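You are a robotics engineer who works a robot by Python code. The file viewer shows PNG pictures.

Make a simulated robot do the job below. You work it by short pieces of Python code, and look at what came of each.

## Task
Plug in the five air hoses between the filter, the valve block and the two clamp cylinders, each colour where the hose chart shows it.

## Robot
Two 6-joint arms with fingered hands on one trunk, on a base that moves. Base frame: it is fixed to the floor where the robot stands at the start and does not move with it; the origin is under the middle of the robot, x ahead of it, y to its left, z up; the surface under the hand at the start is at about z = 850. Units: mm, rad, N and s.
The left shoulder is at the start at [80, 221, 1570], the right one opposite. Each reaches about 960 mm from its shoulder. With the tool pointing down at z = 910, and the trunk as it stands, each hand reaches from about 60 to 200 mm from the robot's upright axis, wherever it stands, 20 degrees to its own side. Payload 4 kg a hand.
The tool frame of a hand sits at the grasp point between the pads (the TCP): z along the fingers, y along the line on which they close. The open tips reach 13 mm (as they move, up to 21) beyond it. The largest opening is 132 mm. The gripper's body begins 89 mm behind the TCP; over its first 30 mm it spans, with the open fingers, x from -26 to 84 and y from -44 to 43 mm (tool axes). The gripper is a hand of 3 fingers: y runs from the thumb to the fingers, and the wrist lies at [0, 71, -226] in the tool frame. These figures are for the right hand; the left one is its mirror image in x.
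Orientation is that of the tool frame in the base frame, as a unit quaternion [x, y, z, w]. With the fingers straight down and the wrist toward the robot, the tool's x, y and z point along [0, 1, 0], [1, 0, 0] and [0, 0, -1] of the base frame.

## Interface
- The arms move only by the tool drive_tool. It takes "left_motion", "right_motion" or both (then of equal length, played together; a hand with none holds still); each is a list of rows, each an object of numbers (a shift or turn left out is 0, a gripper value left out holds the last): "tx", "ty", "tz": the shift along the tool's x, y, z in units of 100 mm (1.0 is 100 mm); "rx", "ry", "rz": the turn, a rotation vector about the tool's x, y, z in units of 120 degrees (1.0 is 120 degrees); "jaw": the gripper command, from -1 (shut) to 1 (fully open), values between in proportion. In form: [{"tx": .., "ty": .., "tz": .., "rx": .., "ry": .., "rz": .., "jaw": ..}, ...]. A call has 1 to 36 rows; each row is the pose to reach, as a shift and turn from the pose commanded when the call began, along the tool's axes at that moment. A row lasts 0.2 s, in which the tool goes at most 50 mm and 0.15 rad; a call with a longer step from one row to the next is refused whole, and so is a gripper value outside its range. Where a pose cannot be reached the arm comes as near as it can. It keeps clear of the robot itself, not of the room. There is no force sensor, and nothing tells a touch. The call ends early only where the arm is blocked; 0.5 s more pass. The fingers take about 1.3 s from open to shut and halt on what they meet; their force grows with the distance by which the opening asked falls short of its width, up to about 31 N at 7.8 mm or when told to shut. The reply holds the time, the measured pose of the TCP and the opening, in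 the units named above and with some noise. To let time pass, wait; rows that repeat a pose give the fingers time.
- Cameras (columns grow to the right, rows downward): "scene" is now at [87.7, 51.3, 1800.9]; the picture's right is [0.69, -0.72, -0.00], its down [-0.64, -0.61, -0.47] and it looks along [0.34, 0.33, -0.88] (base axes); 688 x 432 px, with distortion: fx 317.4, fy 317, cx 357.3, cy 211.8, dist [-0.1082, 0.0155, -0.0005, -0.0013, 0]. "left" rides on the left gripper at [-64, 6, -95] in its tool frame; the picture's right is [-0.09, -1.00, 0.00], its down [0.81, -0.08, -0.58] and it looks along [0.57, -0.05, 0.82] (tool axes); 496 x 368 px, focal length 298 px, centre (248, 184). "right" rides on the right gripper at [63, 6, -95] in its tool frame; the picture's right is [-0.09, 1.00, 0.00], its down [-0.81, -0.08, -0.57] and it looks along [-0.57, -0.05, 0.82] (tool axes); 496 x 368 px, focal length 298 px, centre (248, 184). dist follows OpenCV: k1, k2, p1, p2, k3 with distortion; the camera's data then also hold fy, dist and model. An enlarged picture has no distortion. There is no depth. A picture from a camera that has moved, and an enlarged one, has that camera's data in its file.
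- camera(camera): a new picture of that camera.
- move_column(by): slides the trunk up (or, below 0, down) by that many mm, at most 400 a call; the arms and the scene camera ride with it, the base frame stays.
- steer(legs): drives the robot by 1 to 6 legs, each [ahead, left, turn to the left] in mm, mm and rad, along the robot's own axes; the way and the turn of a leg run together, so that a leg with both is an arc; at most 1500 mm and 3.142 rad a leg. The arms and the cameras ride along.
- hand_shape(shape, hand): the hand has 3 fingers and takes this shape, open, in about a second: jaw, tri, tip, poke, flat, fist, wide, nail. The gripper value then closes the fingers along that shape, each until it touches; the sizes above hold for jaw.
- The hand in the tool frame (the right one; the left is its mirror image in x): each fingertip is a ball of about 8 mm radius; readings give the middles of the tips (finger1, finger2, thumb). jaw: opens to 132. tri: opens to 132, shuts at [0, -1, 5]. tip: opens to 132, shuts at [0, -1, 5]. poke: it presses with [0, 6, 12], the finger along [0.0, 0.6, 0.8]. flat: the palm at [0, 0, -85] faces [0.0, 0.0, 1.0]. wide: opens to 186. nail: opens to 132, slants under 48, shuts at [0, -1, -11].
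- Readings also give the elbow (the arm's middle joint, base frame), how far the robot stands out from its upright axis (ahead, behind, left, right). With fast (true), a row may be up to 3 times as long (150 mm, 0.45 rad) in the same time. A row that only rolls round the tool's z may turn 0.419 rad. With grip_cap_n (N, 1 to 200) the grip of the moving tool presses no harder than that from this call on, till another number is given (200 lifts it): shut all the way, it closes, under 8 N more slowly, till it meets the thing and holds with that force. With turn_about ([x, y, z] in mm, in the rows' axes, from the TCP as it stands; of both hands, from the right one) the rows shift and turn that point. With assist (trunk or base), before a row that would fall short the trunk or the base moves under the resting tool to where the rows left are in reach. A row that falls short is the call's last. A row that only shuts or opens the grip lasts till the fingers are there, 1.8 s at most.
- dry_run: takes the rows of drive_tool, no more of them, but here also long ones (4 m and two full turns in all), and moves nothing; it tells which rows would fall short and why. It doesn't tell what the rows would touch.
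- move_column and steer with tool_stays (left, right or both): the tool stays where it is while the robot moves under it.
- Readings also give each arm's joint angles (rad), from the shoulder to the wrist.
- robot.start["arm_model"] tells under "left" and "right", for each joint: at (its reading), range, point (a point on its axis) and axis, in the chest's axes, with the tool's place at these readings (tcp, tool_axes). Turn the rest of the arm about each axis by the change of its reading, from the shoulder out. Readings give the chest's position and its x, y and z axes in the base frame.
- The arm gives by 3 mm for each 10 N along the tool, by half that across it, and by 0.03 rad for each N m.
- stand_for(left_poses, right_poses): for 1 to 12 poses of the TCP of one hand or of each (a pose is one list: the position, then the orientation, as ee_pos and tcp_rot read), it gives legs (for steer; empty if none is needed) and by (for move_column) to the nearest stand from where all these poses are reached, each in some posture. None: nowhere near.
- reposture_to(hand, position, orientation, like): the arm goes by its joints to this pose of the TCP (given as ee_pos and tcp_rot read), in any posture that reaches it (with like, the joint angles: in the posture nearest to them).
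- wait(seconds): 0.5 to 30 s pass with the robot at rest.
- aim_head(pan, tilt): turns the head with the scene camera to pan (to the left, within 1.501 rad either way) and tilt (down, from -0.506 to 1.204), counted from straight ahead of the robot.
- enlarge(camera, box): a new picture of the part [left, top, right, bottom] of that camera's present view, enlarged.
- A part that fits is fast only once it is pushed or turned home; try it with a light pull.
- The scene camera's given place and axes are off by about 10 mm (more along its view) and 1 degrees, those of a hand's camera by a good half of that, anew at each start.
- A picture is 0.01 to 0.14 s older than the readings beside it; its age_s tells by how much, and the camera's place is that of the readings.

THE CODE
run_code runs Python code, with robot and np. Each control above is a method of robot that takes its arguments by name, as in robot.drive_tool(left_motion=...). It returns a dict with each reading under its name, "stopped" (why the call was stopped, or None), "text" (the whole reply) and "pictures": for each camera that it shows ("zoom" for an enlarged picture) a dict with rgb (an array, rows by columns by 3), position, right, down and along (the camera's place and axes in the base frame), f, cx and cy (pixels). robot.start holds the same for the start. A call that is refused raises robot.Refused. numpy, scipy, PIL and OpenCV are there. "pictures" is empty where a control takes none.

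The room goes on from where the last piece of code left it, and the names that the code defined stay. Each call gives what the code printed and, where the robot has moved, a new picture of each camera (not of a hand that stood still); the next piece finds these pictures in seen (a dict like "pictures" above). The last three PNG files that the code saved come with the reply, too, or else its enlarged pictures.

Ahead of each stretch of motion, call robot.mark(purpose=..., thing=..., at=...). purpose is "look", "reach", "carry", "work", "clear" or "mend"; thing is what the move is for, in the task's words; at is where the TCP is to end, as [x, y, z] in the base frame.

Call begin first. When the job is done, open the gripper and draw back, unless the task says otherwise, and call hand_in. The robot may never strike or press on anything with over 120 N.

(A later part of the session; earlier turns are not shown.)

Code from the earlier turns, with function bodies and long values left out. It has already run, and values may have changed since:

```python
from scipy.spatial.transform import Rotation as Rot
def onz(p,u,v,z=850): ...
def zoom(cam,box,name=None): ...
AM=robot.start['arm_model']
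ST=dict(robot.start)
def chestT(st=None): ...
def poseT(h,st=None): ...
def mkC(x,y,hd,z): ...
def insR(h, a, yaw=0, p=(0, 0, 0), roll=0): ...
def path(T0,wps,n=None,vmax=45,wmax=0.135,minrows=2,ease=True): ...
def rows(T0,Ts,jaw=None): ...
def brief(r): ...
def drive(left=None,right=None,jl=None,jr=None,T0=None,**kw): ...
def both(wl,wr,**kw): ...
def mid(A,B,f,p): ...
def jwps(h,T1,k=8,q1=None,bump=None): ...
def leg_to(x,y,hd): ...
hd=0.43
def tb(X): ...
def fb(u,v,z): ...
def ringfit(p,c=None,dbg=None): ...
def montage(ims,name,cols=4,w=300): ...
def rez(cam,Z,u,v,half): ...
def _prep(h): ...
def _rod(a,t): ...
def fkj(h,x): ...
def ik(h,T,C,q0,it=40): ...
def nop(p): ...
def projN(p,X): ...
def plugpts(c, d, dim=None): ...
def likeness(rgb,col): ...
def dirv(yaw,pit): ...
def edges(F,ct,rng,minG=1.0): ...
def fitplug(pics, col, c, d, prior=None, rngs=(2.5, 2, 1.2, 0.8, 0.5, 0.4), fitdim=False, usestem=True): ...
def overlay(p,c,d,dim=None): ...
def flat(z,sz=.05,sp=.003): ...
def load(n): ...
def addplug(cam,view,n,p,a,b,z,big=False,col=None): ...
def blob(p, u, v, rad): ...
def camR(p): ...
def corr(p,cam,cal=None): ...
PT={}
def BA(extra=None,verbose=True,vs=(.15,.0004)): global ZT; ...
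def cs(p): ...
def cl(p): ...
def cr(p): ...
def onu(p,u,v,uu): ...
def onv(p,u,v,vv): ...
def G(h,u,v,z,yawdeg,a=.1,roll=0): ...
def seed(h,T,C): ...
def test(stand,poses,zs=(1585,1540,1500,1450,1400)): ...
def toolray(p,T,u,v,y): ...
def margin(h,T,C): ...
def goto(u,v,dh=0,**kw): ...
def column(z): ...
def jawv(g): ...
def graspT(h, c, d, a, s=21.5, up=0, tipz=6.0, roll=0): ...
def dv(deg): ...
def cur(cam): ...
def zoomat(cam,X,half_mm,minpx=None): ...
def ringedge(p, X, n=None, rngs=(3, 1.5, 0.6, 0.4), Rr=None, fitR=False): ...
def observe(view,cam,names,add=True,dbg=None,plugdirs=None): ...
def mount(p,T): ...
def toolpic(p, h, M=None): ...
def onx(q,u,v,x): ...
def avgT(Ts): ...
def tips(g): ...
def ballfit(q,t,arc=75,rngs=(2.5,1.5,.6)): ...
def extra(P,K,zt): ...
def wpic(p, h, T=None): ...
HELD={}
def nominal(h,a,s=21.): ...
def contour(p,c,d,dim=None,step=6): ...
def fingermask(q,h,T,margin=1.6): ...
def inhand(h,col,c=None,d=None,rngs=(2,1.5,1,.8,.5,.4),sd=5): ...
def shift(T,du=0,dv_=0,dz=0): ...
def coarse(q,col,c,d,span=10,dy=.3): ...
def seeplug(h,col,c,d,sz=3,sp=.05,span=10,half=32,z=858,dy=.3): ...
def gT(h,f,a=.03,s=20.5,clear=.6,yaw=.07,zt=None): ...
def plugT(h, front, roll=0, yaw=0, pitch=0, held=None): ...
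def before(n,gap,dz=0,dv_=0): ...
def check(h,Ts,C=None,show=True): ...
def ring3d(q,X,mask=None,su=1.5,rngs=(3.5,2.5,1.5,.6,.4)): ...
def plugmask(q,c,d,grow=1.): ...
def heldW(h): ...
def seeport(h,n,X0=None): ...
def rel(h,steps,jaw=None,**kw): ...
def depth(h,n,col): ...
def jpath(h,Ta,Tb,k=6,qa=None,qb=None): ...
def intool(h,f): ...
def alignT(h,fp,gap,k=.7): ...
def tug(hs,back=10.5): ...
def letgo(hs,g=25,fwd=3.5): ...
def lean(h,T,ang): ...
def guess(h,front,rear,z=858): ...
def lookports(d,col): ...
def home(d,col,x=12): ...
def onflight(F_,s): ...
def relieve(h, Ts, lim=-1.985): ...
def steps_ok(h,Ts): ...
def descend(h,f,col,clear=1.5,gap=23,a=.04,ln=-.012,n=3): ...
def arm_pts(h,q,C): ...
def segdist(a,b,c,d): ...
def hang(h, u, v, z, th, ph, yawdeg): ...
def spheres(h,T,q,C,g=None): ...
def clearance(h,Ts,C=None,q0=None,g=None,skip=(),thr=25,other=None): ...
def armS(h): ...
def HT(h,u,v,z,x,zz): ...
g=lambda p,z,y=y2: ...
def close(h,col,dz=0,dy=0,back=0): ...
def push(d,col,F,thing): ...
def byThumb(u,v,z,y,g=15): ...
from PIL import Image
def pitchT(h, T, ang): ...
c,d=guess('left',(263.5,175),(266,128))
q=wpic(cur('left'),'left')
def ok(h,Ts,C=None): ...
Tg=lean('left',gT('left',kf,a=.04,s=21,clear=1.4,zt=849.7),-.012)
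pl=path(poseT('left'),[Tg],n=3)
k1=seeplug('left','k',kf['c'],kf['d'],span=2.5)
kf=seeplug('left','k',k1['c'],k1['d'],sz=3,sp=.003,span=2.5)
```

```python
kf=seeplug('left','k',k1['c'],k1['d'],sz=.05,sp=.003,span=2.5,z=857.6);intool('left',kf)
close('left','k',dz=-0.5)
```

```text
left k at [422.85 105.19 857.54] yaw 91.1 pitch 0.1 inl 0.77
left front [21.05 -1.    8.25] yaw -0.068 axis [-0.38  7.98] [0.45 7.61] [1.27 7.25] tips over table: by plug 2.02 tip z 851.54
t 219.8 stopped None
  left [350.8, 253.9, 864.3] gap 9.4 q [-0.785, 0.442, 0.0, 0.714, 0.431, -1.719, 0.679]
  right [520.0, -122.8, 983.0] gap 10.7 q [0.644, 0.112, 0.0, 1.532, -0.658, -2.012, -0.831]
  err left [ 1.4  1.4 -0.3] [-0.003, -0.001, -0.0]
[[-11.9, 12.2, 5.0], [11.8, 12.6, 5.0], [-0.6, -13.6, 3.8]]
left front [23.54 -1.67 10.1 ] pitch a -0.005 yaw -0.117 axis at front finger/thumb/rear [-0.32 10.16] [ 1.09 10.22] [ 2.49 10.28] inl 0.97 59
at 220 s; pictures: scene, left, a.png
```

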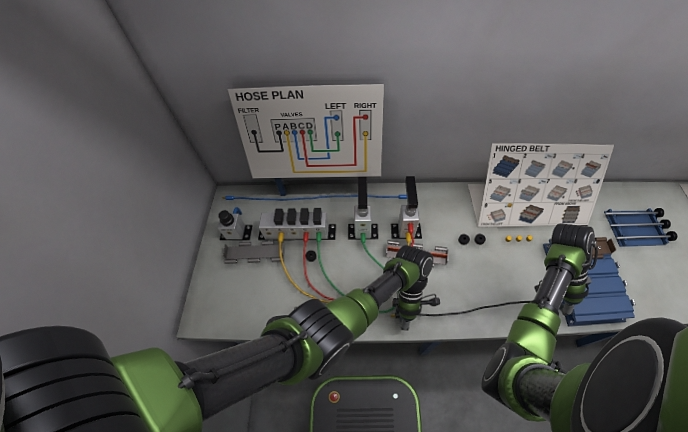

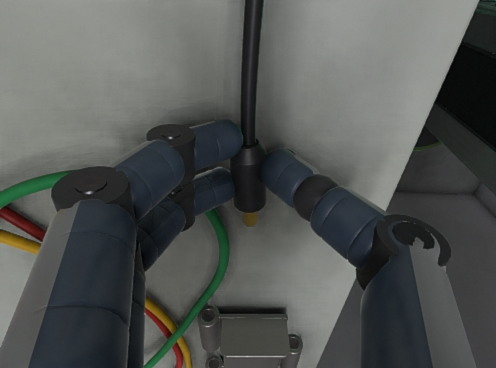

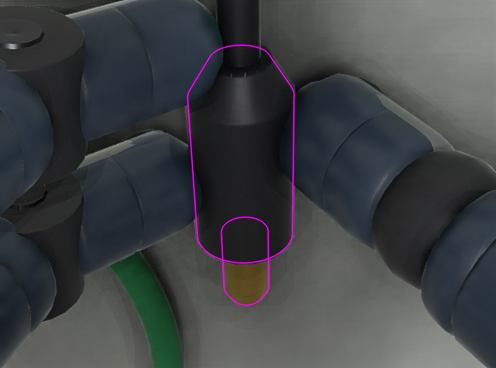

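```python
HELD['left']=(np.array([21.6,-1.6,7.8]),HELD['left'][1])
ROLL={'left':0,'right':0}
print({k:ST[k] for k in ST if 'stands' in k or 'out' in k or 'elbow' in k})
TP=plugT('right',before('P',0));TF=plugT('left',before('F',0))
print(tb(TP[:3,3]),tb(TF[:3,3]))
def standC(s,z):
    g=fb(s[0],s[1],0);return mkC(g[0],g[1],hd+s[2],z)
for s in [(140,400,.3),(170,380,.55),(160,390,.45)]:
  for z in (1586,1500):
    C=standC(s,z);print(s,z)
    clearance('right',[shift(TP,14)],C=C,q0=seed('right',TP,C),g=10,thr=40,skip=('table',))
    clearance('left',[shift(TF,14)],C=C,q0=seed('left',TF,C),g=10,thr=40,skip=('table',))
```

```text
{'left_elbow': [136.7, 374.8, 1265.2], 'right_elbow': [218.9, 27.1, 1217.0], 'stands out': [497.0, 290.0, 320.0, 551.0], "left joints allow a turn about the tool's z of": [3.84, -2.094], "right joints allow a turn about the tool's z of": [0.0, -2.094], 'left hand out of reach, approached as far as the arm can': 'row 7 (row 7: joint 5 at its end (1 is at the shoulder); short by 26.0 mm and 0.07 rad)', 'right hand out of reach, approached as far as the arm can': 'row 6 (row 6: joint 5 at its end (1 is at the shoulder); short by 13.0 mm and 0.017 rad)'}
[650.17 511.62 909.01] [651.63 650.67 913.22]
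(140, 400, 0.3) 1586
right n 1 ikerr 0.0 elbow 0.73 0.73 q4 -0.54 -0.54 wrist -1.7 -1.7 roll -0.87 -0.87 | near: [(('tip', 'valves'), (3, 0)), (('finger', 'valves'), (5, 0)), (('tip', 'trayL'), (12, 0)), (('palm', 'solenoids'), (13, 0)), (('finger', 'solenoids'), (13, 0)), (('finger', 'trayL'), (32, 0)), (('box', 'solenoids'), (38, 0))]
left n 1 ikerr 0.0 elbow 0.87 0.87 q4 -0.71 -0.71 wrist -1.37 -1.37 roll -1.42 -1.42 | near: [(('tip', 'filter'), (1, 0)), (('finger', 'filter'), (3, 0)), (('palm', 'knob'), (11, 0)), (('finger', 'knob'), (15, 0)), (('tip', 'trayL'), (16, 0)), (('box', 'knob'), (25, 0)), (('tip', 'knob'), (30, 0))]
(140, 400, 0.3) 1500
right n 1 ikerr 0.0 elbow 1.14 1.14 q4 -0.59 -0.59 wrist -1.97 -1.97 roll -1.04 -1.04 | near: [(('tip', 'valves'), (3, 0)), (('finger', 'valves'), (5, 0)), (('tip', 'trayL'), (12, 0)), (('palm', 'solenoids'), (13, 0)), (('finger', 'solenoids'), (13, 0)), (('finger', 'trayL'), (32, 0)), (('box', 'solenoids'), (38, 0))]
left n 1 ikerr 0.0 elbow 1.23 1.23 q4 -0.7 -0.7 wrist -1.59 -1.59 roll -1.61 -1.61 | near: [(('tip', 'filter'), (1, 0)), (('finger', 'filter'), (3, 0)), (('palm', 'knob'), (11, 0)), (('finger', 'knob'), (15, 0)), (('tip', 'trayL'), (16, 0)), (('box', 'knob'), (25, 0)), (('tip', 'knob'), (30, 0))]
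(170, 380, 0.55) 1586
right n 1 ikerr 0.0 elbow 1.11 1.11 q4 -0.52 -0.52 wrist -1.85 -1.85 roll -0.87 -0.87 | near: [(('tip', 'valves'), (3, 0)), (('finger', 'valves'), (5, 0)), (('tip', 'trayL'), (12, 0)), (('palm', 'solenoids'), (13, 0)), (('finger', 'solenoids'), (13, 0)), (('finger', 'trayL'), (32, 0)), (('box', 'solenoids'), (38, 0))]
left n 1 ikerr 0.0 elbow 0.68 0.68 q4 -0.73 -0.73 wrist -1.27 -1.27 roll -1.4 -1.4 | near: [(('tip', 'filter'), (1, 0)), (('finger', 'filter'), (3, 0)), (('palm', 'knob'), (11, 0)), (('finger', 'knob'), (15, 0)), (('tip', 'trayL'), (16, 0)), (('box', 'knob'), (25, 0)), (('tip', 'knob'), (30, 0))]
(170, 380, 0.55) 1500
right n 1 ikerr 29.6 elbow 1.43 1.43 q4 -0.58 -0.58 wrist -2.01 -2.01 roll -1.02 -1.02 | near: [(('tip', 'valves'), (3, 0)), (('finger', 'valves'), (5, 0)), (('tip', 'trayL'), (12, 0)), (('palm', 'solenoids'), (13, 0)), (('finger', 'solenoids'), (13, 0)), (('finger', 'trayL'), (32, 0)), (('box', 'solenoids'), (38, 0))]
left n 1 ikerr 0.0 elbow 1.11 1.11 q4 -0.69 -0.69 wrist -1.52 -1.52 roll -1.62 -1.62 | near: [(('tip', 'filter'), (1, 0)), (('finger', 'filter'), (3, 0)), (('palm', 'knob'), (11, 0)), (('finger', 'knob'), (15, 0)), (('tip', 'trayL'), (16, 0)), (('box', 'knob'), (25, 0)), (('tip', 'knob'), (30, 0))]
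(160, 390, 0.45) 1586
right n 1 ikerr 0.0 elbow 1.0 1.0 q4 -0.53 -0.53 wrist -1.81 -1.81 roll -0.88 -0.88 | near: [(('tip', 'valves'), (3, 0)), (('finger', 'valves'), (5, 0)), (('tip', 'trayL'), (12, 0)), (('palm', 'solenoids'), (13, 0)), (('finger', 'solenoids'), (13, 0)), (('finger', 'trayL'), (32, 0)), (('box', 'solenoids'), (38, 0))]
left n 1 ikerr 0.0 elbow 0.78 0.78 q4 -0.72 -0.72 wrist -1.32 -1.32 roll -1.41 -1.41 | near: [(('tip', 'filter'), (1, 0)), (('finger', 'filter'), (3, 0)), (('palm', 'knob'), (11, 0)), (('finger', 'knob'), (15, 0)), (('tip', 'trayL'), (16, 0)), (('box', 'knob'), (25, 0)), (('tip', 'knob'), (30, 0))]
(160, 390, 0.45) 1500
right n 1 ikerr 15.0 elbow 1.34 1.34 q4 -0.59 -0.59 wrist -2.01 -2.01 roll -1.04 -1.04 | near: [(('tip', 'valves'), (3, 0)), (('finger', 'valves'), (5, 0)), (('tip', 'trayL'), (12, 0)), (('palm', 'solenoids'), (13, 0)), (('finger', 'solenoids'), (13, 0)), (('finger', 'trayL'), (32, 0)), (('box', 'solenoids'), (38, 0))]
left n 1 ikerr 0.0 elbow 1.17 1.17 q4 -0.69 -0.69 wrist -1.56 -1.56 roll -1.61 -1.61 | near: [(('tip', 'filter'), (1, 0)), (('finger', 'filter'), (3, 0)), (('palm', 'knob'), (11, 0)), (('finger', 'knob'), (15, 0)), (('tip', 'trayL'), (16, 0)), (('box', 'knob'), (25, 0)), (('tip', 'knob'), (30, 0))]
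at 220 s; pictures: none, as the robot has not moved
```

```python
S=(165,385,.52)
Cs=standC(S,ST['chest position'][2]);Cn=chestT()
RP=G('right',585,513,1010,2,a=.22);LP=G('left',455,690,1030,35,a=.35)
qr=clearance('right',[RP],C=Cs,q0=seed('right',RP,Cs),g=10,thr=80)
ql=clearance('left',[LP],C=Cs,q0=seed('left',LP,Cs),g=10,thr=80,other=[spheres('right',RP,qr[0],Cs,10)])
TPi=shift(TP,14);qp,_=ik('right',TPi,Cs,seed('right',TPi,Cs))
ql=clearance('left',[LP],C=Cs,q0=seed('left',LP,Cs),g=10,thr=80,other=[spheres('right',TPi,qp,Cs,10)])
M=Cn@np.linalg.inv(Cs);TRt=M@RP;TLt=M@LP
print(tb(TRt[:3,3]),tb(TLt[:3,3]),tb(Cn[:3,3]))
L0=poseT('left');R0=poseT('right');L1=shift(L0,0,0,4)
wl=[mid(L0,TLt,.04,tb_:=fb(423,88,905)),mid(L0,TLt,.42,fb(440,180,990)),TLt]
wr=[mid(R0,TRt,.10,fb(430,-290,985)),mid(R0,TRt,.5,fb(470,-120,1000)),TRt]
n=max(len(path(L1,wl)),len(path(R0,wr)))
pl=[L1]+path(L1,wl,n=n);pr=[R0]+path(R0,wr,n=n)
pl=relieve('left',pl);pr=relieve('right',pr)
Qr=clearance('right',pr,g=10);Ql=clearance('left',pl,g=10,thr=60,other=[spheres('right',T,q,Cn,10) for T,q in zip(pr,Qr)])
def rear(h,T):
    c,d=HELD[h];return T[:3,:3]@(c-32*d)+T[:3,3],T[:3,:3]@d
def needlen(a,da,b,db):
    # length of a cubic from rear a (leaving along -da) to rear b (arriving along db)
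    D=np.linalg.norm(a-b);k=max(.33*D,90);P=np.array([a,a-da*k,b-db*k,b]);t=np.linspace(0,1,50)[:,None]
    X=(1-t)**3*P[0]+3*(1-t)**2*t*P[1]+3*(1-t)*t**2*P[2]+t**3*P[3];return D,np.linalg.norm(np.diff(X,axis=0),axis=1).sum()
for A,B in zip(pl,pr): print(np.round(tb(A[:3,3])),np.round(tb(B[:3,3])),np.round(needlen(*rear('left',A),*rear('right',B))))
print(needlen(*rear('left',LP),*rear('right',TPi)))
```

```text
right n 1 ikerr 72.2 elbow 1.68 1.68 q4 -0.62 -0.62 wrist -2.01 -2.01 roll -0.7 -0.7 | near: []
left n 1 ikerr 0.0 elbow 1.95 1.95 q4 -0.78 -0.78 wrist -1.93 -1.93 roll -0.97 -0.97 | near: [(('wrist', 'other arm'), (-21, 0)), (('flange', 'other arm'), (-3, 0)), (('forearm', 'other arm'), (40, 0)), (('palm', 'other arm'), (42, 0)), (('finger', 'side'), (53, 0)), (('box', 'other arm'), (58, 0)), (('palm', 'side'), (70, 0))]
left n 1 ikerr 0.0 elbow 1.95 1.95 q4 -0.78 -0.78 wrist -1.93 -1.93 roll -0.97 -0.97 | near: [(('finger', 'side'), (53, 0)), (('wrist', 'other arm'), (67, 0)), (('palm', 'side'), (70, 0)), (('tip', 'side'), (72, 0))]
[ 495.87  103.76 1009.09] [ 469.61  321.76 1029.44] [  68.25  197.75 1586.7 ]
lean [0.2  0.24 0.28 0.31 0.34 0.38 0.4  0.4  0.38 0.34 0.31 0.28 0.24 0.  ]
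lean [0.06 0.06 0.08 0.11 0.14 0.16 0.18 0.22 0.24 0.26 0.26 0.28 0.28 0.28]
right n 14 ikerr 0.0 elbow 1.56 1.9 q4 -0.66 -0.58 wrist -1.98 -1.97 roll -0.79 -0.5 | near: []
left n 14 ikerr 0.0 elbow 1.03 2.0 q4 -0.78 0.44 wrist -1.98 -1.66 roll -0.97 0.63 | near: [(('wrist', 'other arm'), (-55, 13)), (('flange', 'other arm'), (-10, 13)), (('tip', 'table'), (3, 0)), (('forearm', 'other arm'), (12, 13)), (('finger', 'table'), (20, 0)), (('palm', 'other arm'), (49, 13))]
[425.  85. 868.] [ 421. -328.  983.] [410. 411.]
[424.  86. 892.] [ 426. -308.  984.] [386. 386.]
[423.  95. 925.] [ 434. -271.  986.] [352. 353.]
[426. 115. 949.] [ 443. -234.  990.] [333. 336.]
[431. 140. 969.] [ 453. -198.  993.] [321. 327.]
[437. 167. 984.] [ 461. -161.  997.] [311. 320.]
[442. 190. 994.] [ 469. -124. 1000.] [297. 310.]
[ 446.  211. 1003.] [ 476.  -87. 1002.] [283. 299.]
[ 451.  233. 1012.] [ 482.  -49. 1004.] [268. 289.]
[ 455.  255. 1019.] [ 486.  -12. 1006.] [254. 281.]
[ 460.  277. 1024.] [ 490.   26. 1007.] [240. 273.]
[ 465.  299. 1028.] [ 493.   64. 1008.] [225. 265.]
[ 468.  315. 1029.] [ 495.   92. 1009.] [215. 259.]
[ 470.  322. 1029.] [ 496.  104. 1009.] [211. 259.]
(np.float64(291.11468600287947), np.float64(336.07870961651946))
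at 220 s; pictures: none, as the robot has not moved
```

```python
def needlean(h,T,C,lim=-1.97):
    sh=(C@np.r_[AM[h]['point'][1],1])[:3];r=T[:3,3]-sh;r[2]=0;r/=np.linalg.norm(r)
    for a in np.arange(0,.9,.02):
        T2=T.copy();T2[:3,:3]=Rot.from_rotvec(np.cross(r,[0,0,1])*a).as_matrix()@T[:3,:3]
        q,e=ik(h,T2,C,seed(h,T2,C),it=80)
        if e<.5 and q[5]>lim:return T2,q,a
    return None
S=(165,385,.52);Cs=standC(S,ST['chest position'][2])
RP,qr,a=needlean('right',G('right',592,440,985,0,a=.15),Cs);print(a)
LP,ql,a=needlean('left',G('left',450,690,1010,35,a=.3),Cs);print(a)
clearance('right',[RP],C=Cs,q0=qr,g=10,thr=80)
clearance('left',[LP],C=Cs,q0=ql,g=10,thr=80,other=[spheres('right',RP,qr,Cs,10)])
RA,qa,a=needlean('right',plugT('right',before('P',12,3)),Cs,-1.99);print(a)
clearance('left',[LP],C=Cs,q0=ql,g=10,thr=80,other=[spheres('right',RA,qa,Cs,10)])
M=Cn@np.linalg.inv(Cs);TRt=M@RP;TLt=M@LP
print(tb(TRt[:3,3]),tb(TLt[:3,3]))
wl=[mid(L0,TLt,.04,fb(423,88,905)),mid(L0,TLt,.42,fb(440,180,980)),TLt]
wr=[mid(R0,TRt,.5,fb(460,-150,985)),TRt]
n=max(len(path(L1,wl)),len(path(R0,wr)))
pl=[L1]+path(L1,wl,n=n);pr=[R0]+path(R0,wr,n=n)
pl=relieve('left',pl);pr=relieve('right',pr)
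Qr=clearance('right',pr,g=10);Ql=clearance('left',pl,g=10,thr=60,other=[spheres('right',T,q,Cn,10) for T,q in zip(pr,Qr)])
for A,B in zip(pl,pr): print(np.round(tb(A[:3,3])),np.round(tb(B[:3,3])),np.round(needlen(*rear('left',A),*rear('right',B))),np.round(tb(A[:3,2]),2),np.round(tb(B[:3,2]),2))
print(needlen(*rear('left',LP),*rear('right',TPi)))
```

```text
0.2
0.0
right n 1 ikerr 0.0 elbow 1.85 1.85 q4 -0.58 -0.58 wrist -1.96 -1.96 roll -0.66 -0.66 | near: []
left n 1 ikerr 0.0 elbow 1.9 1.9 q4 -0.75 -0.75 wrist -1.91 -1.91 roll -0.98 -0.98 | near: [(('wrist', 'other arm'), (4, 0)), (('finger', 'side'), (52, 0)), (('flange', 'other arm'), (54, 0)), (('forearm', 'other arm'), (66, 0)), (('palm', 'side'), (67, 0)), (('tip', 'side'), (72, 0)), (('box', 'side'), (78, 0))]
0.0
left n 1 ikerr 0.0 elbow 1.9 1.9 q4 -0.75 -0.75 wrist -1.91 -1.91 roll -0.98 -0.98 | near: [(('finger', 'side'), (52, 0)), (('wrist', 'other arm'), (54, 0)), (('palm', 'side'), (67, 0)), (('tip', 'side'), (72, 0)), (('box', 'side'), (78, 0))]
[466.06  36.77 984.05] [ 465.22  324.24 1009.45]
lean [0.18 0.22 0.26 0.29 0.32 0.36 0.38 0.38 0.36 0.32 0.29 0.26 0.22 0.  ]
lean [0.06 0.04 0.04 0.04 0.02 0.02 0.   0.   0.   0.   0.   0.   0.   0.  ]
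right n 14 ikerr 0.0 elbow 1.56 1.86 q4 -0.65 -0.58 wrist -1.98 -1.96 roll -0.82 -0.66 | near: []
left n 14 ikerr 0.0 elbow 1.0 1.95 q4 -0.75 0.44 wrist -1.98 -1.67 roll -0.98 0.64 | near: [(('tip', 'table'), (3, 0)), (('wrist', 'other arm'), (4, 13)), (('finger', 'table'), (21, 0)), (('flange', 'other arm'), (54, 13))]
[425.  85. 868.] [ 421. -328.  983.] [410. 411.] [ 0.11 -0.11 -0.99] [ 0.05 -0.25 -0.97]
[424.  86. 892.] [ 426. -312.  983.] [389. 389.] [ 0.14 -0.13 -0.98] [ 0.06 -0.24 -0.97]
[423.  95. 923.] [ 435. -281.  984.] [362. 362.] [ 0.19 -0.14 -0.97] [ 0.09 -0.23 -0.97]
[426. 115. 945.] [ 442. -250.  984.] [347. 350.] [ 0.24 -0.14 -0.96] [ 0.12 -0.22 -0.97]
[432. 140. 962.] [ 448. -219.  985.] [341. 346.] [ 0.3  -0.14 -0.94] [ 0.14 -0.2  -0.97]
[437. 167. 975.] [ 454. -187.  985.] [335. 344.] [ 0.37 -0.14 -0.92] [ 0.17 -0.19 -0.97]
[442. 190. 983.] [ 459. -156.  985.] [327. 340.] [ 0.42 -0.13 -0.9 ] [ 0.18 -0.16 -0.97]
[446. 212. 990.] [ 463. -124.  985.] [319. 336.] [ 0.46 -0.11 -0.88] [ 0.21 -0.15 -0.97]
[450. 234. 997.] [466. -92. 985.] [310. 332.] [ 0.48 -0.09 -0.87] [ 0.24 -0.13 -0.96]
[ 453.  256. 1002.] [468. -60. 985.] [302. 329.] [ 0.49 -0.06 -0.87] [ 0.26 -0.11 -0.96]
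[ 457.  278. 1006.] [468. -29. 985.] [294. 326.] [ 0.49 -0.05 -0.87] [ 0.28 -0.09 -0.96]
[ 461.  301. 1008.] [468.   3. 984.] [286. 323.] [ 0.49 -0.03 -0.87] [ 0.3  -0.06 -0.95]
[ 464.  317. 1009.] [467.  27. 984.] [280. 321.] [ 0.48 -0.02 -0.88] [ 0.31 -0.04 -0.95]
[ 465.  324. 1009.] [466.  37. 984.] [279. 321.] [ 0.29  0.03 -0.96] [ 0.32 -0.04 -0.95]
(np.float64(287.452508858582), np.float64(332.0318156455667))
at 220 s; pictures: none, as the robot has not moved
```

```python
def outlean(h,T,C,a):
    sh=(C@np.r_[AM[h]['point'][1],1])[:3];r=T[:3,3]-sh;r[2]=0;r/=np.linalg.norm(r)
    T2=T.copy();T2[:3,:3]=Rot.from_rotvec(np.cross(r,[0,0,1])*a).as_matrix()@T[:3,:3];return T2
RP,qr,a=needlean('right',G('right',595,425,980,0,a=.15),Cs);print(a)
LP=outlean('left',G('left',465,695,1000,38,a=.25),Cs,.2)
ql=clearance('left',[LP],C=Cs,q0=seed('left',LP,Cs),g=10,thr=80,other=[spheres('right',RP,qr,Cs,10)])[0]
clearance('left',[LP],C=Cs,q0=ql,g=10,thr=80,other=[spheres('right',RA,qa,Cs,10)])
TRt=M@RP;TLt=M@LP
print(tb(TRt[:3,3]),tb(TLt[:3,3]))
wl=[mid(L0,TLt,.04,fb(425,88,900)),mid(L0,TLt,.42,fb(452,180,965)),TLt]
wr=[mid(R0,TRt,.5,fb(455,-150,982)),TRt]
n=max(len(path(L1,wl)),len(path(R0,wr)))
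pl=path(L1,wl,n=n);pr=path(R0,wr,n=n)
pl=[L1]+relieve('left',pl);pr=[R0]+relieve('right',pr)
Qr=clearance('right',pr,g=10);Ql=clearance('left',pl,g=10,thr=60,other=[spheres('right',T,q,Cn,10) for T,q in zip(pr,Qr)])
def steps(h,Ts):
    A=[poseT(h)]+list(Ts);return round(max(np.linalg.norm(b[:3,3]-a[:3,3]) for a,b in zip(A,A[1:])),1),round(max(Rot.from_matrix(a[:3,:3].T@b[:3,:3]).magnitude() for a,b in zip(A,A[1:])),3)
print(steps('left',pl),steps('right',pr))
for A,B in zip(pl,pr): print(np.round(tb(A[:3,3])),np.round(tb(B[:3,3])),np.round(needlen(*rear('left',A),*rear('right',B))),np.round(tb(A[:3,2]),2),np.round(tb(B[:3,2]),2))
print(needlen(*rear('left',LP),*rear('right',TPi)))
```

```text
0.16
left n 1 ikerr 0.0 elbow 1.88 1.88 q4 -0.73 -0.73 wrist -1.79 -1.79 roll -0.8 -0.8 | near: [(('wrist', 'other arm'), (25, 0)), (('finger', 'side'), (49, 0)), (('palm', 'side'), (66, 0)), (('tip', 'side'), (67, 0)), (('flange', 'other arm'), (72, 0)), (('box', 'side'), (75, 0))]
left n 1 ikerr 0.0 elbow 1.88 1.88 q4 -0.73 -0.73 wrist -1.79 -1.79 roll -0.8 -0.8 | near: [(('finger', 'side'), (49, 0)), (('wrist', 'other arm'), (61, 0)), (('palm', 'side'), (66, 0)), (('tip', 'side'), (67, 0)), (('box', 'side'), (75, 0))]
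[461.3   22.24 979.04] [480.72 321.25 999.42]
lean [0.14 0.18 0.21 0.25 0.28 0.28 0.26 0.24 0.2  0.17 0.13 0.1  0.  ]
lean [0.06 0.04 0.04 0.02 0.02 0.02 0.   0.   0.   0.   0.   0.   0.  ]
right n 14 ikerr 1.7 elbow 1.52 1.85 q4 -0.66 -0.59 wrist -2.01 -1.96 roll -0.82 -0.71 | near: []
left n 14 ikerr 0.0 elbow 0.71 1.9 q4 -0.73 0.43 wrist -1.98 -1.72 roll -0.8 0.67 | near: [(('tip', 'table'), (4, 0)), (('finger', 'table'), (24, 0)), (('wrist', 'other arm'), (25, 13))]
(np.float64(30.1), 0.146) (np.float64(30.5), 0.087)
[425.  85. 868.] [ 421. -328.  983.] [411. 414.] [-0.01  0.03 -1.  ] [ 0.01 -0.21 -0.98]
[425.  86. 891.] [ 426. -312.  983.] [391. 391.] [ 0.1  -0.07 -0.99] [ 0.07 -0.25 -0.97]
[427.  97. 918.] [ 433. -282.  983.] [366. 367.] [ 0.16 -0.07 -0.99] [ 0.08 -0.23 -0.97]
[433. 117. 936.] [ 439. -253.  983.] [354. 356.] [ 0.22 -0.08 -0.97] [ 0.11 -0.22 -0.97]
[441. 143. 950.] [ 444. -222.  983.] [348. 352.] [ 0.3  -0.08 -0.95] [ 0.12 -0.2  -0.97]
[449. 168. 961.] [ 449. -192.  982.] [343. 351.] [ 0.37 -0.08 -0.92] [ 0.15 -0.19 -0.97]
[455. 191. 969.] [ 453. -162.  982.] [335. 347.] [ 0.42 -0.07 -0.91] [ 0.18 -0.18 -0.97]
[460. 212. 977.] [ 457. -132.  982.] [327. 343.] [ 0.45 -0.05 -0.89] [ 0.18 -0.15 -0.97]
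[465. 234. 984.] [ 460. -101.  981.] [319. 340.] [ 0.48 -0.04 -0.88] [ 0.21 -0.14 -0.97]
[469. 255. 990.] [461. -71. 981.] [311. 338.] [ 0.49 -0.02 -0.87] [ 0.23 -0.12 -0.97]
[473. 277. 995.] [462. -40. 980.] [304. 336.] [ 0.5  -0.02 -0.87] [ 0.25 -0.1  -0.96]
[477. 299. 998.] [462. -10. 980.] [297. 334.] [ 0.51 -0.02 -0.86] [ 0.27 -0.07 -0.96]
[480. 315. 999.] [462.  13. 979.] [291. 332.] [ 0.5  -0.03 -0.87] [ 0.28 -0.06 -0.96]
[481. 321. 999.] [461.  22. 979.] [290. 332.] [ 0.42 -0.01 -0.91] [ 0.28 -0.05 -0.96]
(np.float64(274.80603000193196), np.float64(315.12959022466913))
at 220 s; pictures: none, as the robot has not moved
```

```python
pl[-1]=outlean('left',pl[-1],Cn,.08)
pr[0]=outlean('right',R0,Cn,.04)
Qr=clearance('right',pr,g=10);Ql=clearance('left',pl,g=10,thr=60,other=[spheres('right',T,q,Cn,10) for T,q in zip(pr,Qr)])
print(steps('left',pl),steps('right',pr))
assert ok('left',pl) and ok('right',pr)
robot.mark(purpose='carry',thing='black hose',at=pr[-1][:3,3].tolist())
r=drive(pl,pr,-1,-1);print(ST['left_fingertips'],ST['right_fingertips'])
Image.fromarray(np.hstack([inhand('left','k',sd=1.5),inhand('right','k',sd=1.5)])).save('a.png')
```

```text
right n 14 ikerr 0.0 elbow 1.54 1.85 q4 -0.65 -0.59 wrist -1.99 -1.96 roll -0.82 -0.71 | near: []
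left n 14 ikerr 0.0 elbow 0.71 1.9 q4 -0.74 0.43 wrist -1.98 -1.72 roll -0.72 0.67 | near: [(('tip', 'table'), (4, 0)), (('finger', 'table'), (24, 0)), (('wrist', 'other arm'), (36, 13))]
(np.float64(30.1), 0.146) (np.float64(30.5), 0.087)
t 224.1 stopped None
  left [301.8, 492.1, 997.7] gap 11.0 q [-0.616, -0.258, 0.0, 1.904, -0.747, -1.738, -0.714]
  right [409.8, 213.5, 979.4] gap 10.6 q [-0.384, -0.199, 0.0, 1.855, -0.593, -1.958, -0.709]
  err left [-1.24 -0.3  -1.72] [0.005, 0.001, 0.006]
  err right [-0.23  0.98  0.36] [-0.003, -0.001, -0.004]
[[-11.9, 12.2, 5.0], [11.8, 12.6, 5.0], [0.0, -11.0, 2.7]] [[12.2, 13.6, 5.3], [-12.3, 12.5, 6.0], [-0.1, -10.4, 2.0]]
left front [21.31 -0.46  7.52] pitch a 0.019 yaw -0.127 axis at front finger/thumb/rear [0.73 7.34] [2.26 7.12] [3.79 6.89] inl 0.96 51
right front [-20.94  -0.72   7.1 ] pitch a 0.024 yaw -0.127 axis at front finger/thumb/rear [0.43 6.89] [1.96 6.6 ] [3.5  6.31] inl 0.95 41
at 224 s; pictures: scene, right, left, a.png
```

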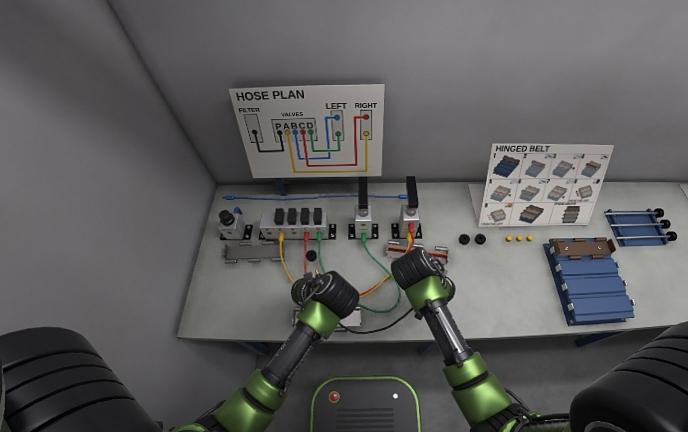

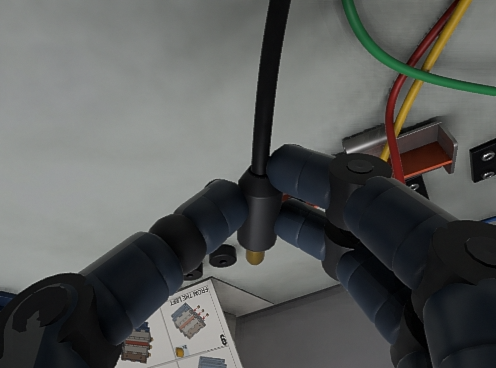

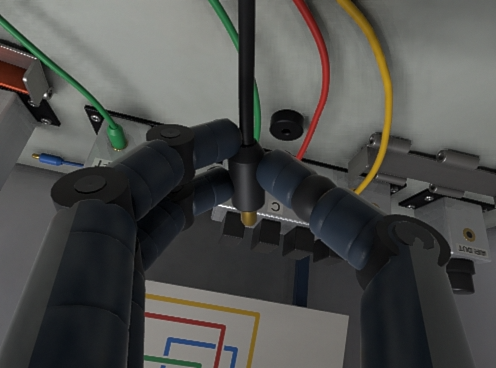

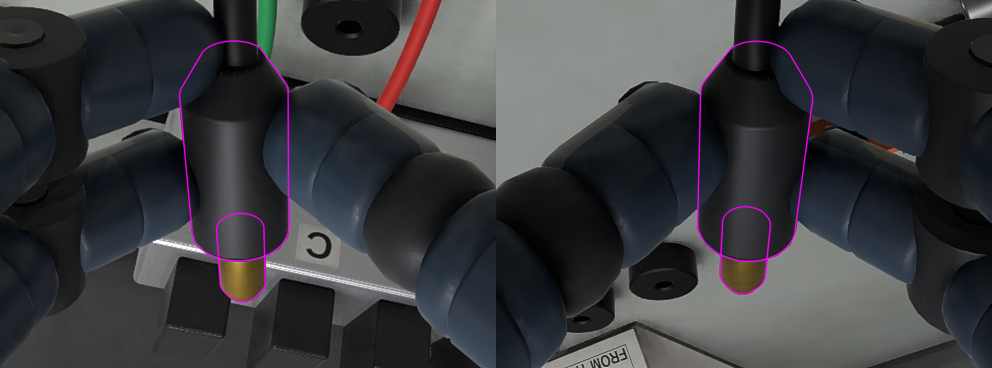

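```python
p=cur('scene');z=zoom('scene',[280,260,460,373]);Image.fromarray(z['rgb'].astype(np.uint8)).resize((1376,864),Image.LANCZOS).save('a.png');zz=cs(z);print(z['rgb'].shape)
print(tb(rear('left',poseT('left'))[0]),tb(rear('right',poseT('right'))[0]))
```

```text
(433, 688, 3)
[474.37 316.02 987.04] [455.95  31.1  970.73]
at 224 s; pictures: a.png
```

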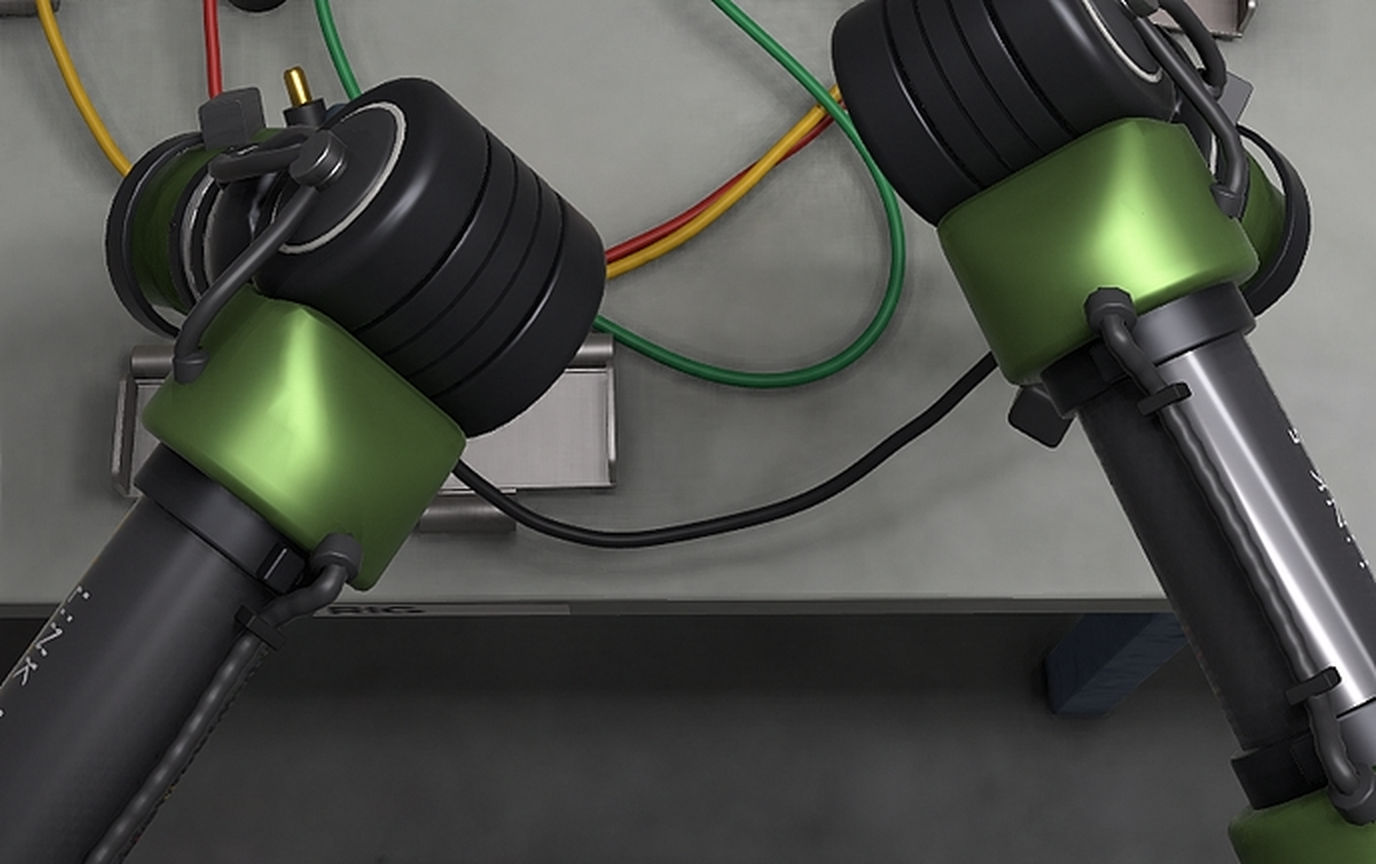

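```python
A=outlean('left',shift(poseT('left'),0,0,50),Cn,0);B=outlean('right',shift(poseT('right'),0,-12,50),Cn,.1)
pl,pr=both([A],[B],minrows=3);pl=relieve('left',pl);pr=relieve('right',pr)
Qr=clearance('right',pr,g=10);Ql=clearance('left',pl,g=10,thr=60,other=[spheres('right',T,q,Cn,10) for T,q in zip(pr,Qr)])
print(steps('left',pl),steps('right',pr))
Mi=np.linalg.inv(M);print(tb((Mi@pl[-1])[:3,3]),tb((Mi@pr[-1])[:3,3]))
clearance('left',[Mi@pl[-1]],C=Cs,q0=Ql[-1],g=10,thr=80);clearance('right',[Mi@pr[-1]],C=Cs,q0=Qr[-1],g=10,thr=80)
assert ok('left',pl) and ok('right',pr)
robot.mark(purpose='carry',thing='black hose',at=(Mi@pr[-1])[:3,3].tolist())
r=drive(pl,pr,-1,-1)
r=goto(*S)
print(tb(poseT('left')[:3,3]),tb(poseT('right')[:3,3]))
Image.fromarray(np.hstack([inhand('left','k',sd=1.5),inhand('right','k',sd=1.5)])).save('a.png')
```

```text
right n 3 ikerr 0.0 elbow 1.92 2.04 q4 -0.63 -0.61 wrist -1.97 -1.96 roll -0.75 -0.72 | near: []
left n 3 ikerr 0.0 elbow 1.95 2.04 q4 -0.77 -0.75 wrist -1.83 -1.77 roll -0.82 -0.76 | near: [(('wrist', 'other arm'), (38, 0))]
(np.float64(19.2), 0.0) (np.float64(19.8), 0.038)
[ 463.68  694.61 1048.28] [ 600.46  415.52 1030.37]
left n 1 ikerr 0.0 elbow 2.04 2.04 q4 -0.76 -0.76 wrist -1.83 -1.83 roll -0.82 -0.82 | near: [(('finger', 'side'), (51, 0)), (('tip', 'side'), (67, 0)), (('palm', 'side'), (68, 0)), (('box', 'side'), (79, 0)), (('elbow', 'side'), (79, 0))]
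right n 1 ikerr 0.0 elbow 2.04 2.04 q4 -0.63 -0.63 wrist -1.97 -1.97 roll -0.74 -0.74 | near: []
t 225.3 stopped None
  left [301.4, 490.9, 1048.2] gap 10.9 q [-0.62, -0.253, 0.0, 2.047, -0.77, -1.848, -0.815]
  right [414.5, 200.8, 1028.9] gap 10.6 q [-0.367, -0.267, 0.0, 2.049, -0.632, -1.97, -0.747]
  err left [-0.4 -1.2  0.5] [0.0, 0.0, -0.0]
  err right [-0.3  -1.79 -0.5 ] [0.002, 0.002, -0.002]
base [164.44 389.73] 0.531 None
[ 461.01  702.25 1047.5 ] [ 599.98  424.97 1028.7 ]
left front [21.56 -0.55  7.89] pitch a 0.018 yaw -0.127 axis at front finger/thumb/rear [0.68 7.72] [2.21 7.51] [3.74 7.3 ] inl 0.98 49
right front [-22.45  -0.79   8.72] pitch a -0.01 yaw -0.139 axis at front finger/thumb/rear [0.68 8.82] [2.36 8.93] [4.05 9.05] inl 0.93 44
at 228 s; pictures: scene, right, left, a.png
```

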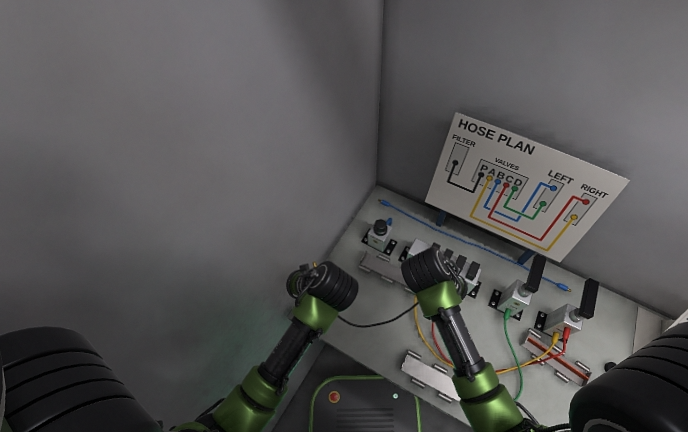

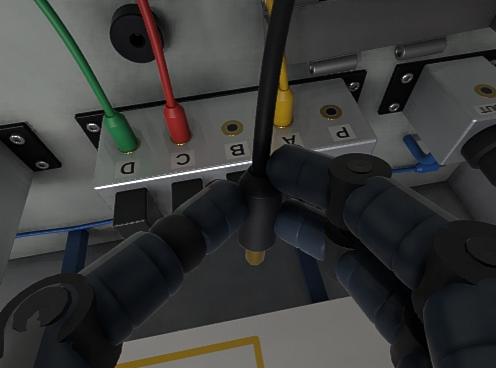

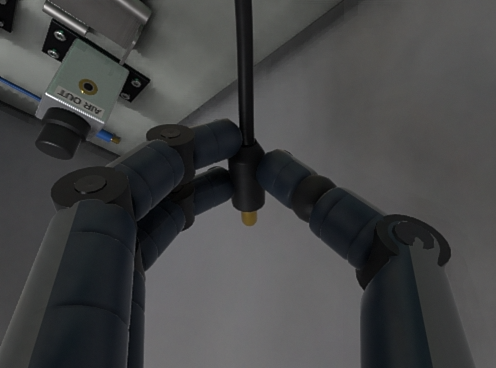

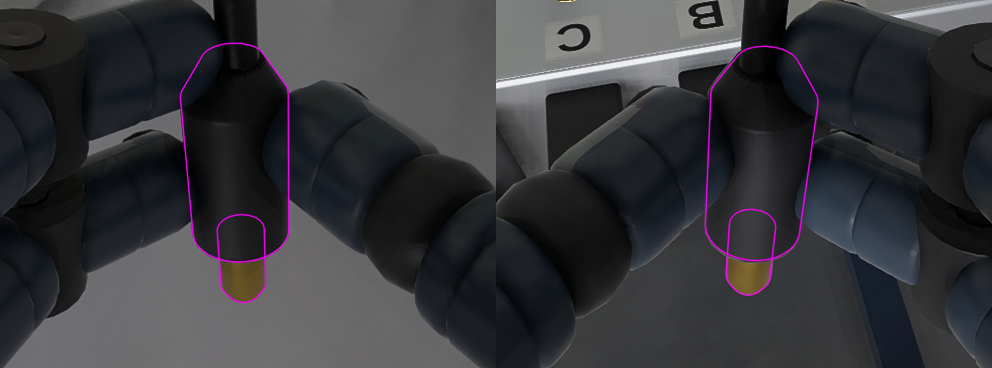

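```python
_inhand=inhand
ZK={'left':7.2,'right':7.0}
def inhand(h,col,c=None,d=None,rngs=(2,1.5,1,.8,.5,.4),sd=5):
    if col!='k': return _inhand(h,col,c,d,rngs,sd)
    cur(h);T=poseT(h);c,d=HELD[h];R=T[:3,:3];sg=1 if h=='left' else -1
    cw=R@c+T[:3,3];dw=R@d
    p=zoomat(h,cw-dw*9,29);q=wpic(p,h);q['mask']=fingermask(q,h,T)
    def prior(c_,d_):
        ct=R.T@(c_-T[:3,3]);dt=R.T@d_;z0=ct[2]-dt[2]*ct[0]/dt[0]
        return list((c_-cw)/4)+list((d_-dw)/.1)+[(z0-ZK[h])/.15,(dt[2]-.02)/.01]
    f=fitplug([q],col,cw,dw,prior,rngs=rngs)
    c=R.T@(f['c']-T[:3,3]);d=R.T@f['d'];HELD[h]=(c,d);at=lambda x:c+d*(x-c[0])/d[0]
    print(h,'front',c,'pitch a',round(np.arctan2(d[2],sg*d[0]),3),'yaw',round(np.arcsin(d[1]),3),'axis',at(sg*12)[1:],at(0)[1:],at(-sg*12)[1:],'inl',round(f['inl'],2),f['n'])
    return overlay(q,f['c'],f['d'])
ims=[inhand('left','k'),inhand('right','k')]
fP=seeport('right','P');fF=seeport('left','F')
Image.fromarray(np.vstack([np.hstack(ims),np.hstack([fF['im'],fP['im']])])).save('a.png')
Cn=chestT()
TP=plugT('right',before('P',11,1))
R0=poseT('right');L0=poseT('left')
LW=outlean('left',G('left',470,690,990,32,a=.25),Cn,.12)
wr=[mid(R0,TP,.7,fb(612,500,955)),TP]
pl,pr=both([LW],wr);pl=relieve('left',pl);pr=relieve('right',pr)
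Qr=clearance('right',pr,g=10);Ql=clearance('left',pl,g=10,thr=60,other=[spheres('right',T,q,Cn,10) for T,q in zip(pr,Qr)])
print(steps('left',pl),steps('right',pr))
for A,B in zip(pl,pr): print(np.round(tb(A[:3,3])),np.round(tb(B[:3,3])),np.round(needlen(*rear('left',A),*rear('right',B))),np.round(tb(A[:3,2]),2),np.round(tb(B[:3,2]),2))
```

```text
left front [21.34 -0.52  7.64] pitch a 0.02 yaw -0.129 axis [0.69 7.46] [2.25 7.22] [3.8  6.98] inl 0.92 50
right front [-20.75  -0.63   7.16] pitch a 0.005 yaw -0.145 axis [0.65 7.11] [2.4  7.05] [4.15 7.  ] inl 0.8 44
right P port [685.55 512.26 899.96] vs map [-1.1  -1.17 -0.78] inl 1.0 90 | port - tip [  50.35   89.52 -133.73] plug yaw,pitch -0.171 0.317
left F port [685.49 646.4  904.69] vs map [-1.94 -3.35 -0.62] inl 0.99 90 | port - tip [ 199.04  -79.93 -152.6 ] plug yaw,pitch 0.86 0.443
lean [0.02 0.04 0.04 0.   0.   0.  ]
right n 6 ikerr 0.0 elbow 1.19 1.97 q4 -0.62 -0.53 wrist -1.98 -1.87 roll -0.87 -0.73 | near: [(('tip', 'trayL'), (11, 5))]
left n 6 ikerr 0.0 elbow 1.83 2.01 q4 -0.76 -0.73 wrist -1.83 -1.78 roll -0.91 -0.83 | near: [(('wrist', 'other arm'), (16, 1)), (('finger', 'side'), (44, 0)), (('flange', 'other arm'), (52, 2))]
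(np.float64(12.9), 0.042) (np.float64(35.6), 0.126)
[ 462.  701. 1041.] [ 599.  441. 1018.] [280. 321.] [ 0.43  0.21 -0.88] [ 0.32  0.15 -0.93]
[ 464.  698. 1028.] [601. 469. 996.] [255. 298.] [ 0.4   0.2  -0.89] [ 0.26  0.14 -0.96]
[ 466.  695. 1016.] [608. 491. 969.] [240. 285.] [ 0.38  0.18 -0.91] [ 0.18  0.1  -0.98]
[ 468.  693. 1003.] [619. 507. 939.] [235. 281.] [ 0.35  0.17 -0.92] [ 0.07  0.04 -1.  ]
[469. 691. 994.] [634. 511. 917.] [243. 289.] [ 0.33  0.16 -0.93] [ 0.02  0.01 -1.  ]
[470. 690. 990.] [641. 511. 909.] [248. 293.] [ 0.32  0.15 -0.93] [ 0. -0. -1.]
at 228 s; pictures: a.png
```

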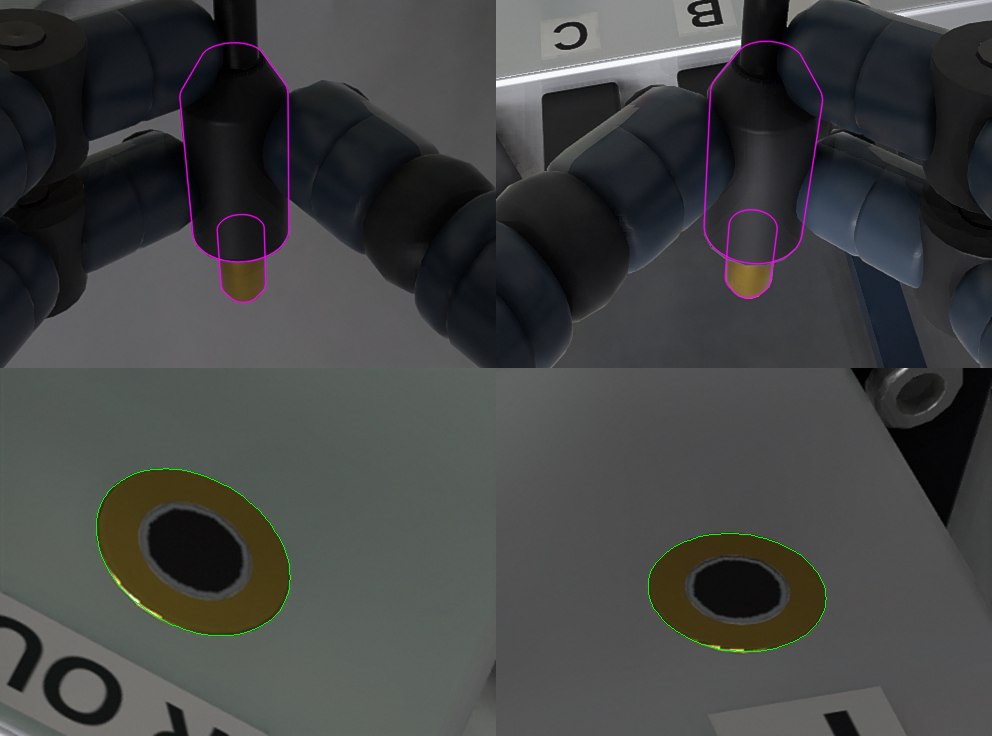

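```python
PT['P']=.5*(PT['P']+fP['X']);PT['F']=.5*(PT['F']+fF['X'])
c,d=HELD['right'];d=np.array([d[0],-.13,.015]);d/=np.linalg.norm(d);HELD['right']=(c,d)
TP=plugT('right',before('P',11,0.5))
wr=[mid(R0,TP,.7,fb(614,500,955)),TP]
pl,pr=both([LW],wr);pl=relieve('left',pl);pr=relieve('right',pr)
assert ok('left',pl) and ok('right',pr)
robot.mark(purpose='carry',thing='black hose to port P',at=TP[:3,3].tolist())
r=drive(pl,pr,-1,-1)
F=lookports({'right':'P'},'k')
```

```text
lean [0.02 0.04 0.04 0.   0.   0.  ]
t 229.7 stopped None
  left [140.0, 821.8, 991.8] gap 10.9 q [-0.611, -0.182, 0.0, 1.848, -0.733, -1.789, -0.915]
  right [369.8, 729.6, 909.4] gap 10.7 q [-0.346, 0.19, 0.0, 1.229, -0.527, -1.883, -0.859]
  err left [ 0.43 -1.32  1.8 ] [-0.001, -0.002, -0.001]
  err right [ 0.85 -1.52  1.7 ] [-0.001, -0.002, 0.006]
right front [-20.95  -0.64   7.52] pitch a 0.022 yaw -0.133 axis [0.56 7.32] [2.16 7.05] [3.77 6.78] inl 0.75 44
right P port [687.39 512.63 900.8 ] vs map [ 1.29 -0.21  0.44] inl 0.96 73 | port - tip [11.92  1.74 -1.35] plug yaw,pitch -0.008 -0.006
at 230 s; pictures: scene, right, left, a.png
```

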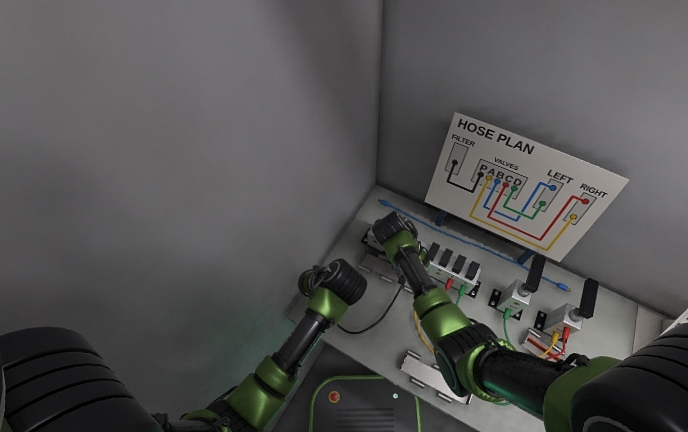

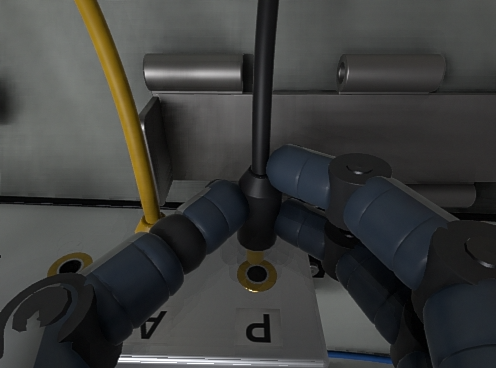

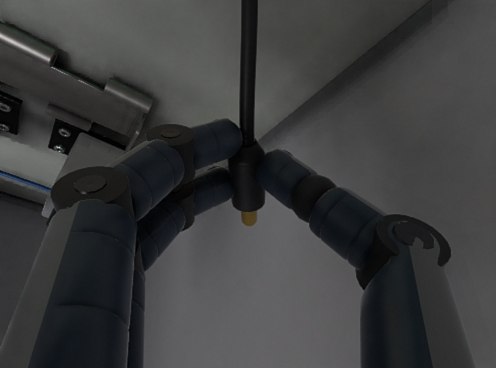

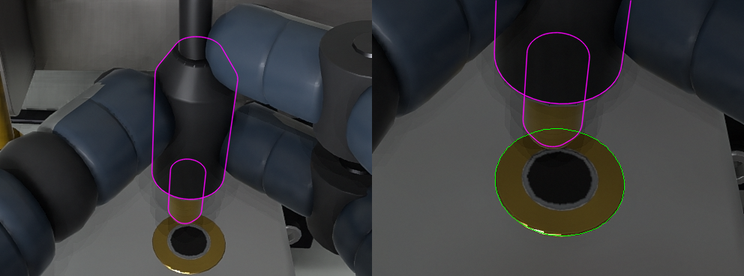

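```python
T=alignT('right',F['right'],3)
robot.mark(purpose='work',thing='black hose into port P',at=shift(T,17)[:3,3].tolist())
r=drive(right=path(poseT('right'),[T],n=2))
F=lookports({'right':'P'},'k')
```

```text
t 230.5 stopped None
  left [140.2, 821.9, 991.5] gap 10.9 q [-0.613, -0.182, 0.0, 1.848, -0.733, -1.789, -0.913]
  right [376.8, 735.2, 907.5] gap 10.7 q [-0.335, 0.213, 0.0, 1.192, -0.534, -1.862, -0.869]
  err right [-0.47  0.5  -0.41] [-0.0, 0.003, -0.005]
right front [-20.75  -0.65   7.27] pitch a 0.009 yaw -0.142 axis [0.6  7.19] [2.32 7.07] [4.03 6.96] inl 0.73 45
right P port [687.33 512.62 901.24] vs map [ 1.23 -0.23  0.88] inl 0.96 71 | port - tip [ 3.39 -0.65  0.57] plug yaw,pitch -0.006 0.007
at 230 s; pictures: scene, right, a.png
```

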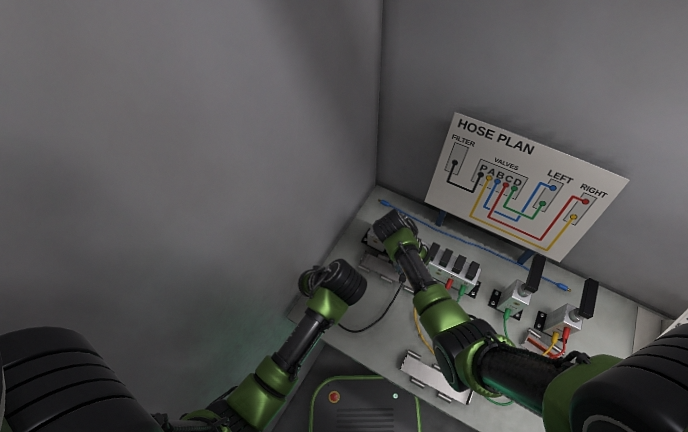

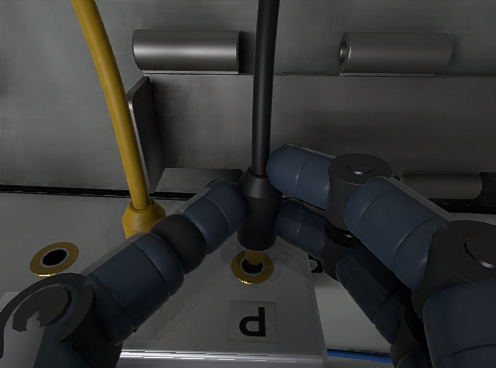

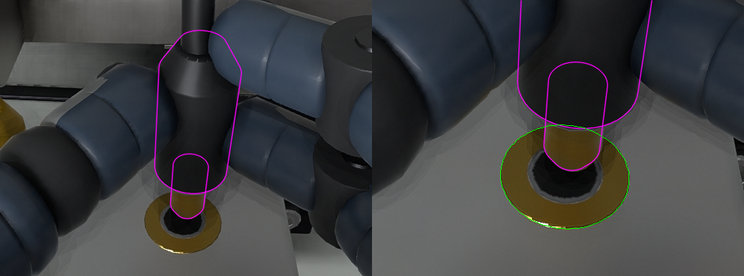

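```python
PT['P']=F['right']['X']
push({'right':'P'},'k',F,'black hose into port P')
```

```text
t 231.9 stopped None
  left [139.8, 821.7, 991.7] gap 10.9 q [-0.611, -0.18, 0.0, 1.847, -0.731, -1.789, -0.915]
  right [386.6, 740.8, 907.7] gap 10.8 q [-0.312, 0.239, 0.0, 1.155, -0.539, -1.845, -0.885]
  err right [-2.64  0.61 -0.37] [-0.002, 0.006, -0.002]
right P gap 6.84 port-front [ 6.08 -0.04  0.76] slip [ 0.23 -0.18 -0.44] inl 1.0 0.96 48
[[[12.2, 13.6, 5.3], [-12.3, 12.5, 6.0], [-0.1, -10.4, 2.0]]]
at 232 s; pictures: scene, right, a.png
```

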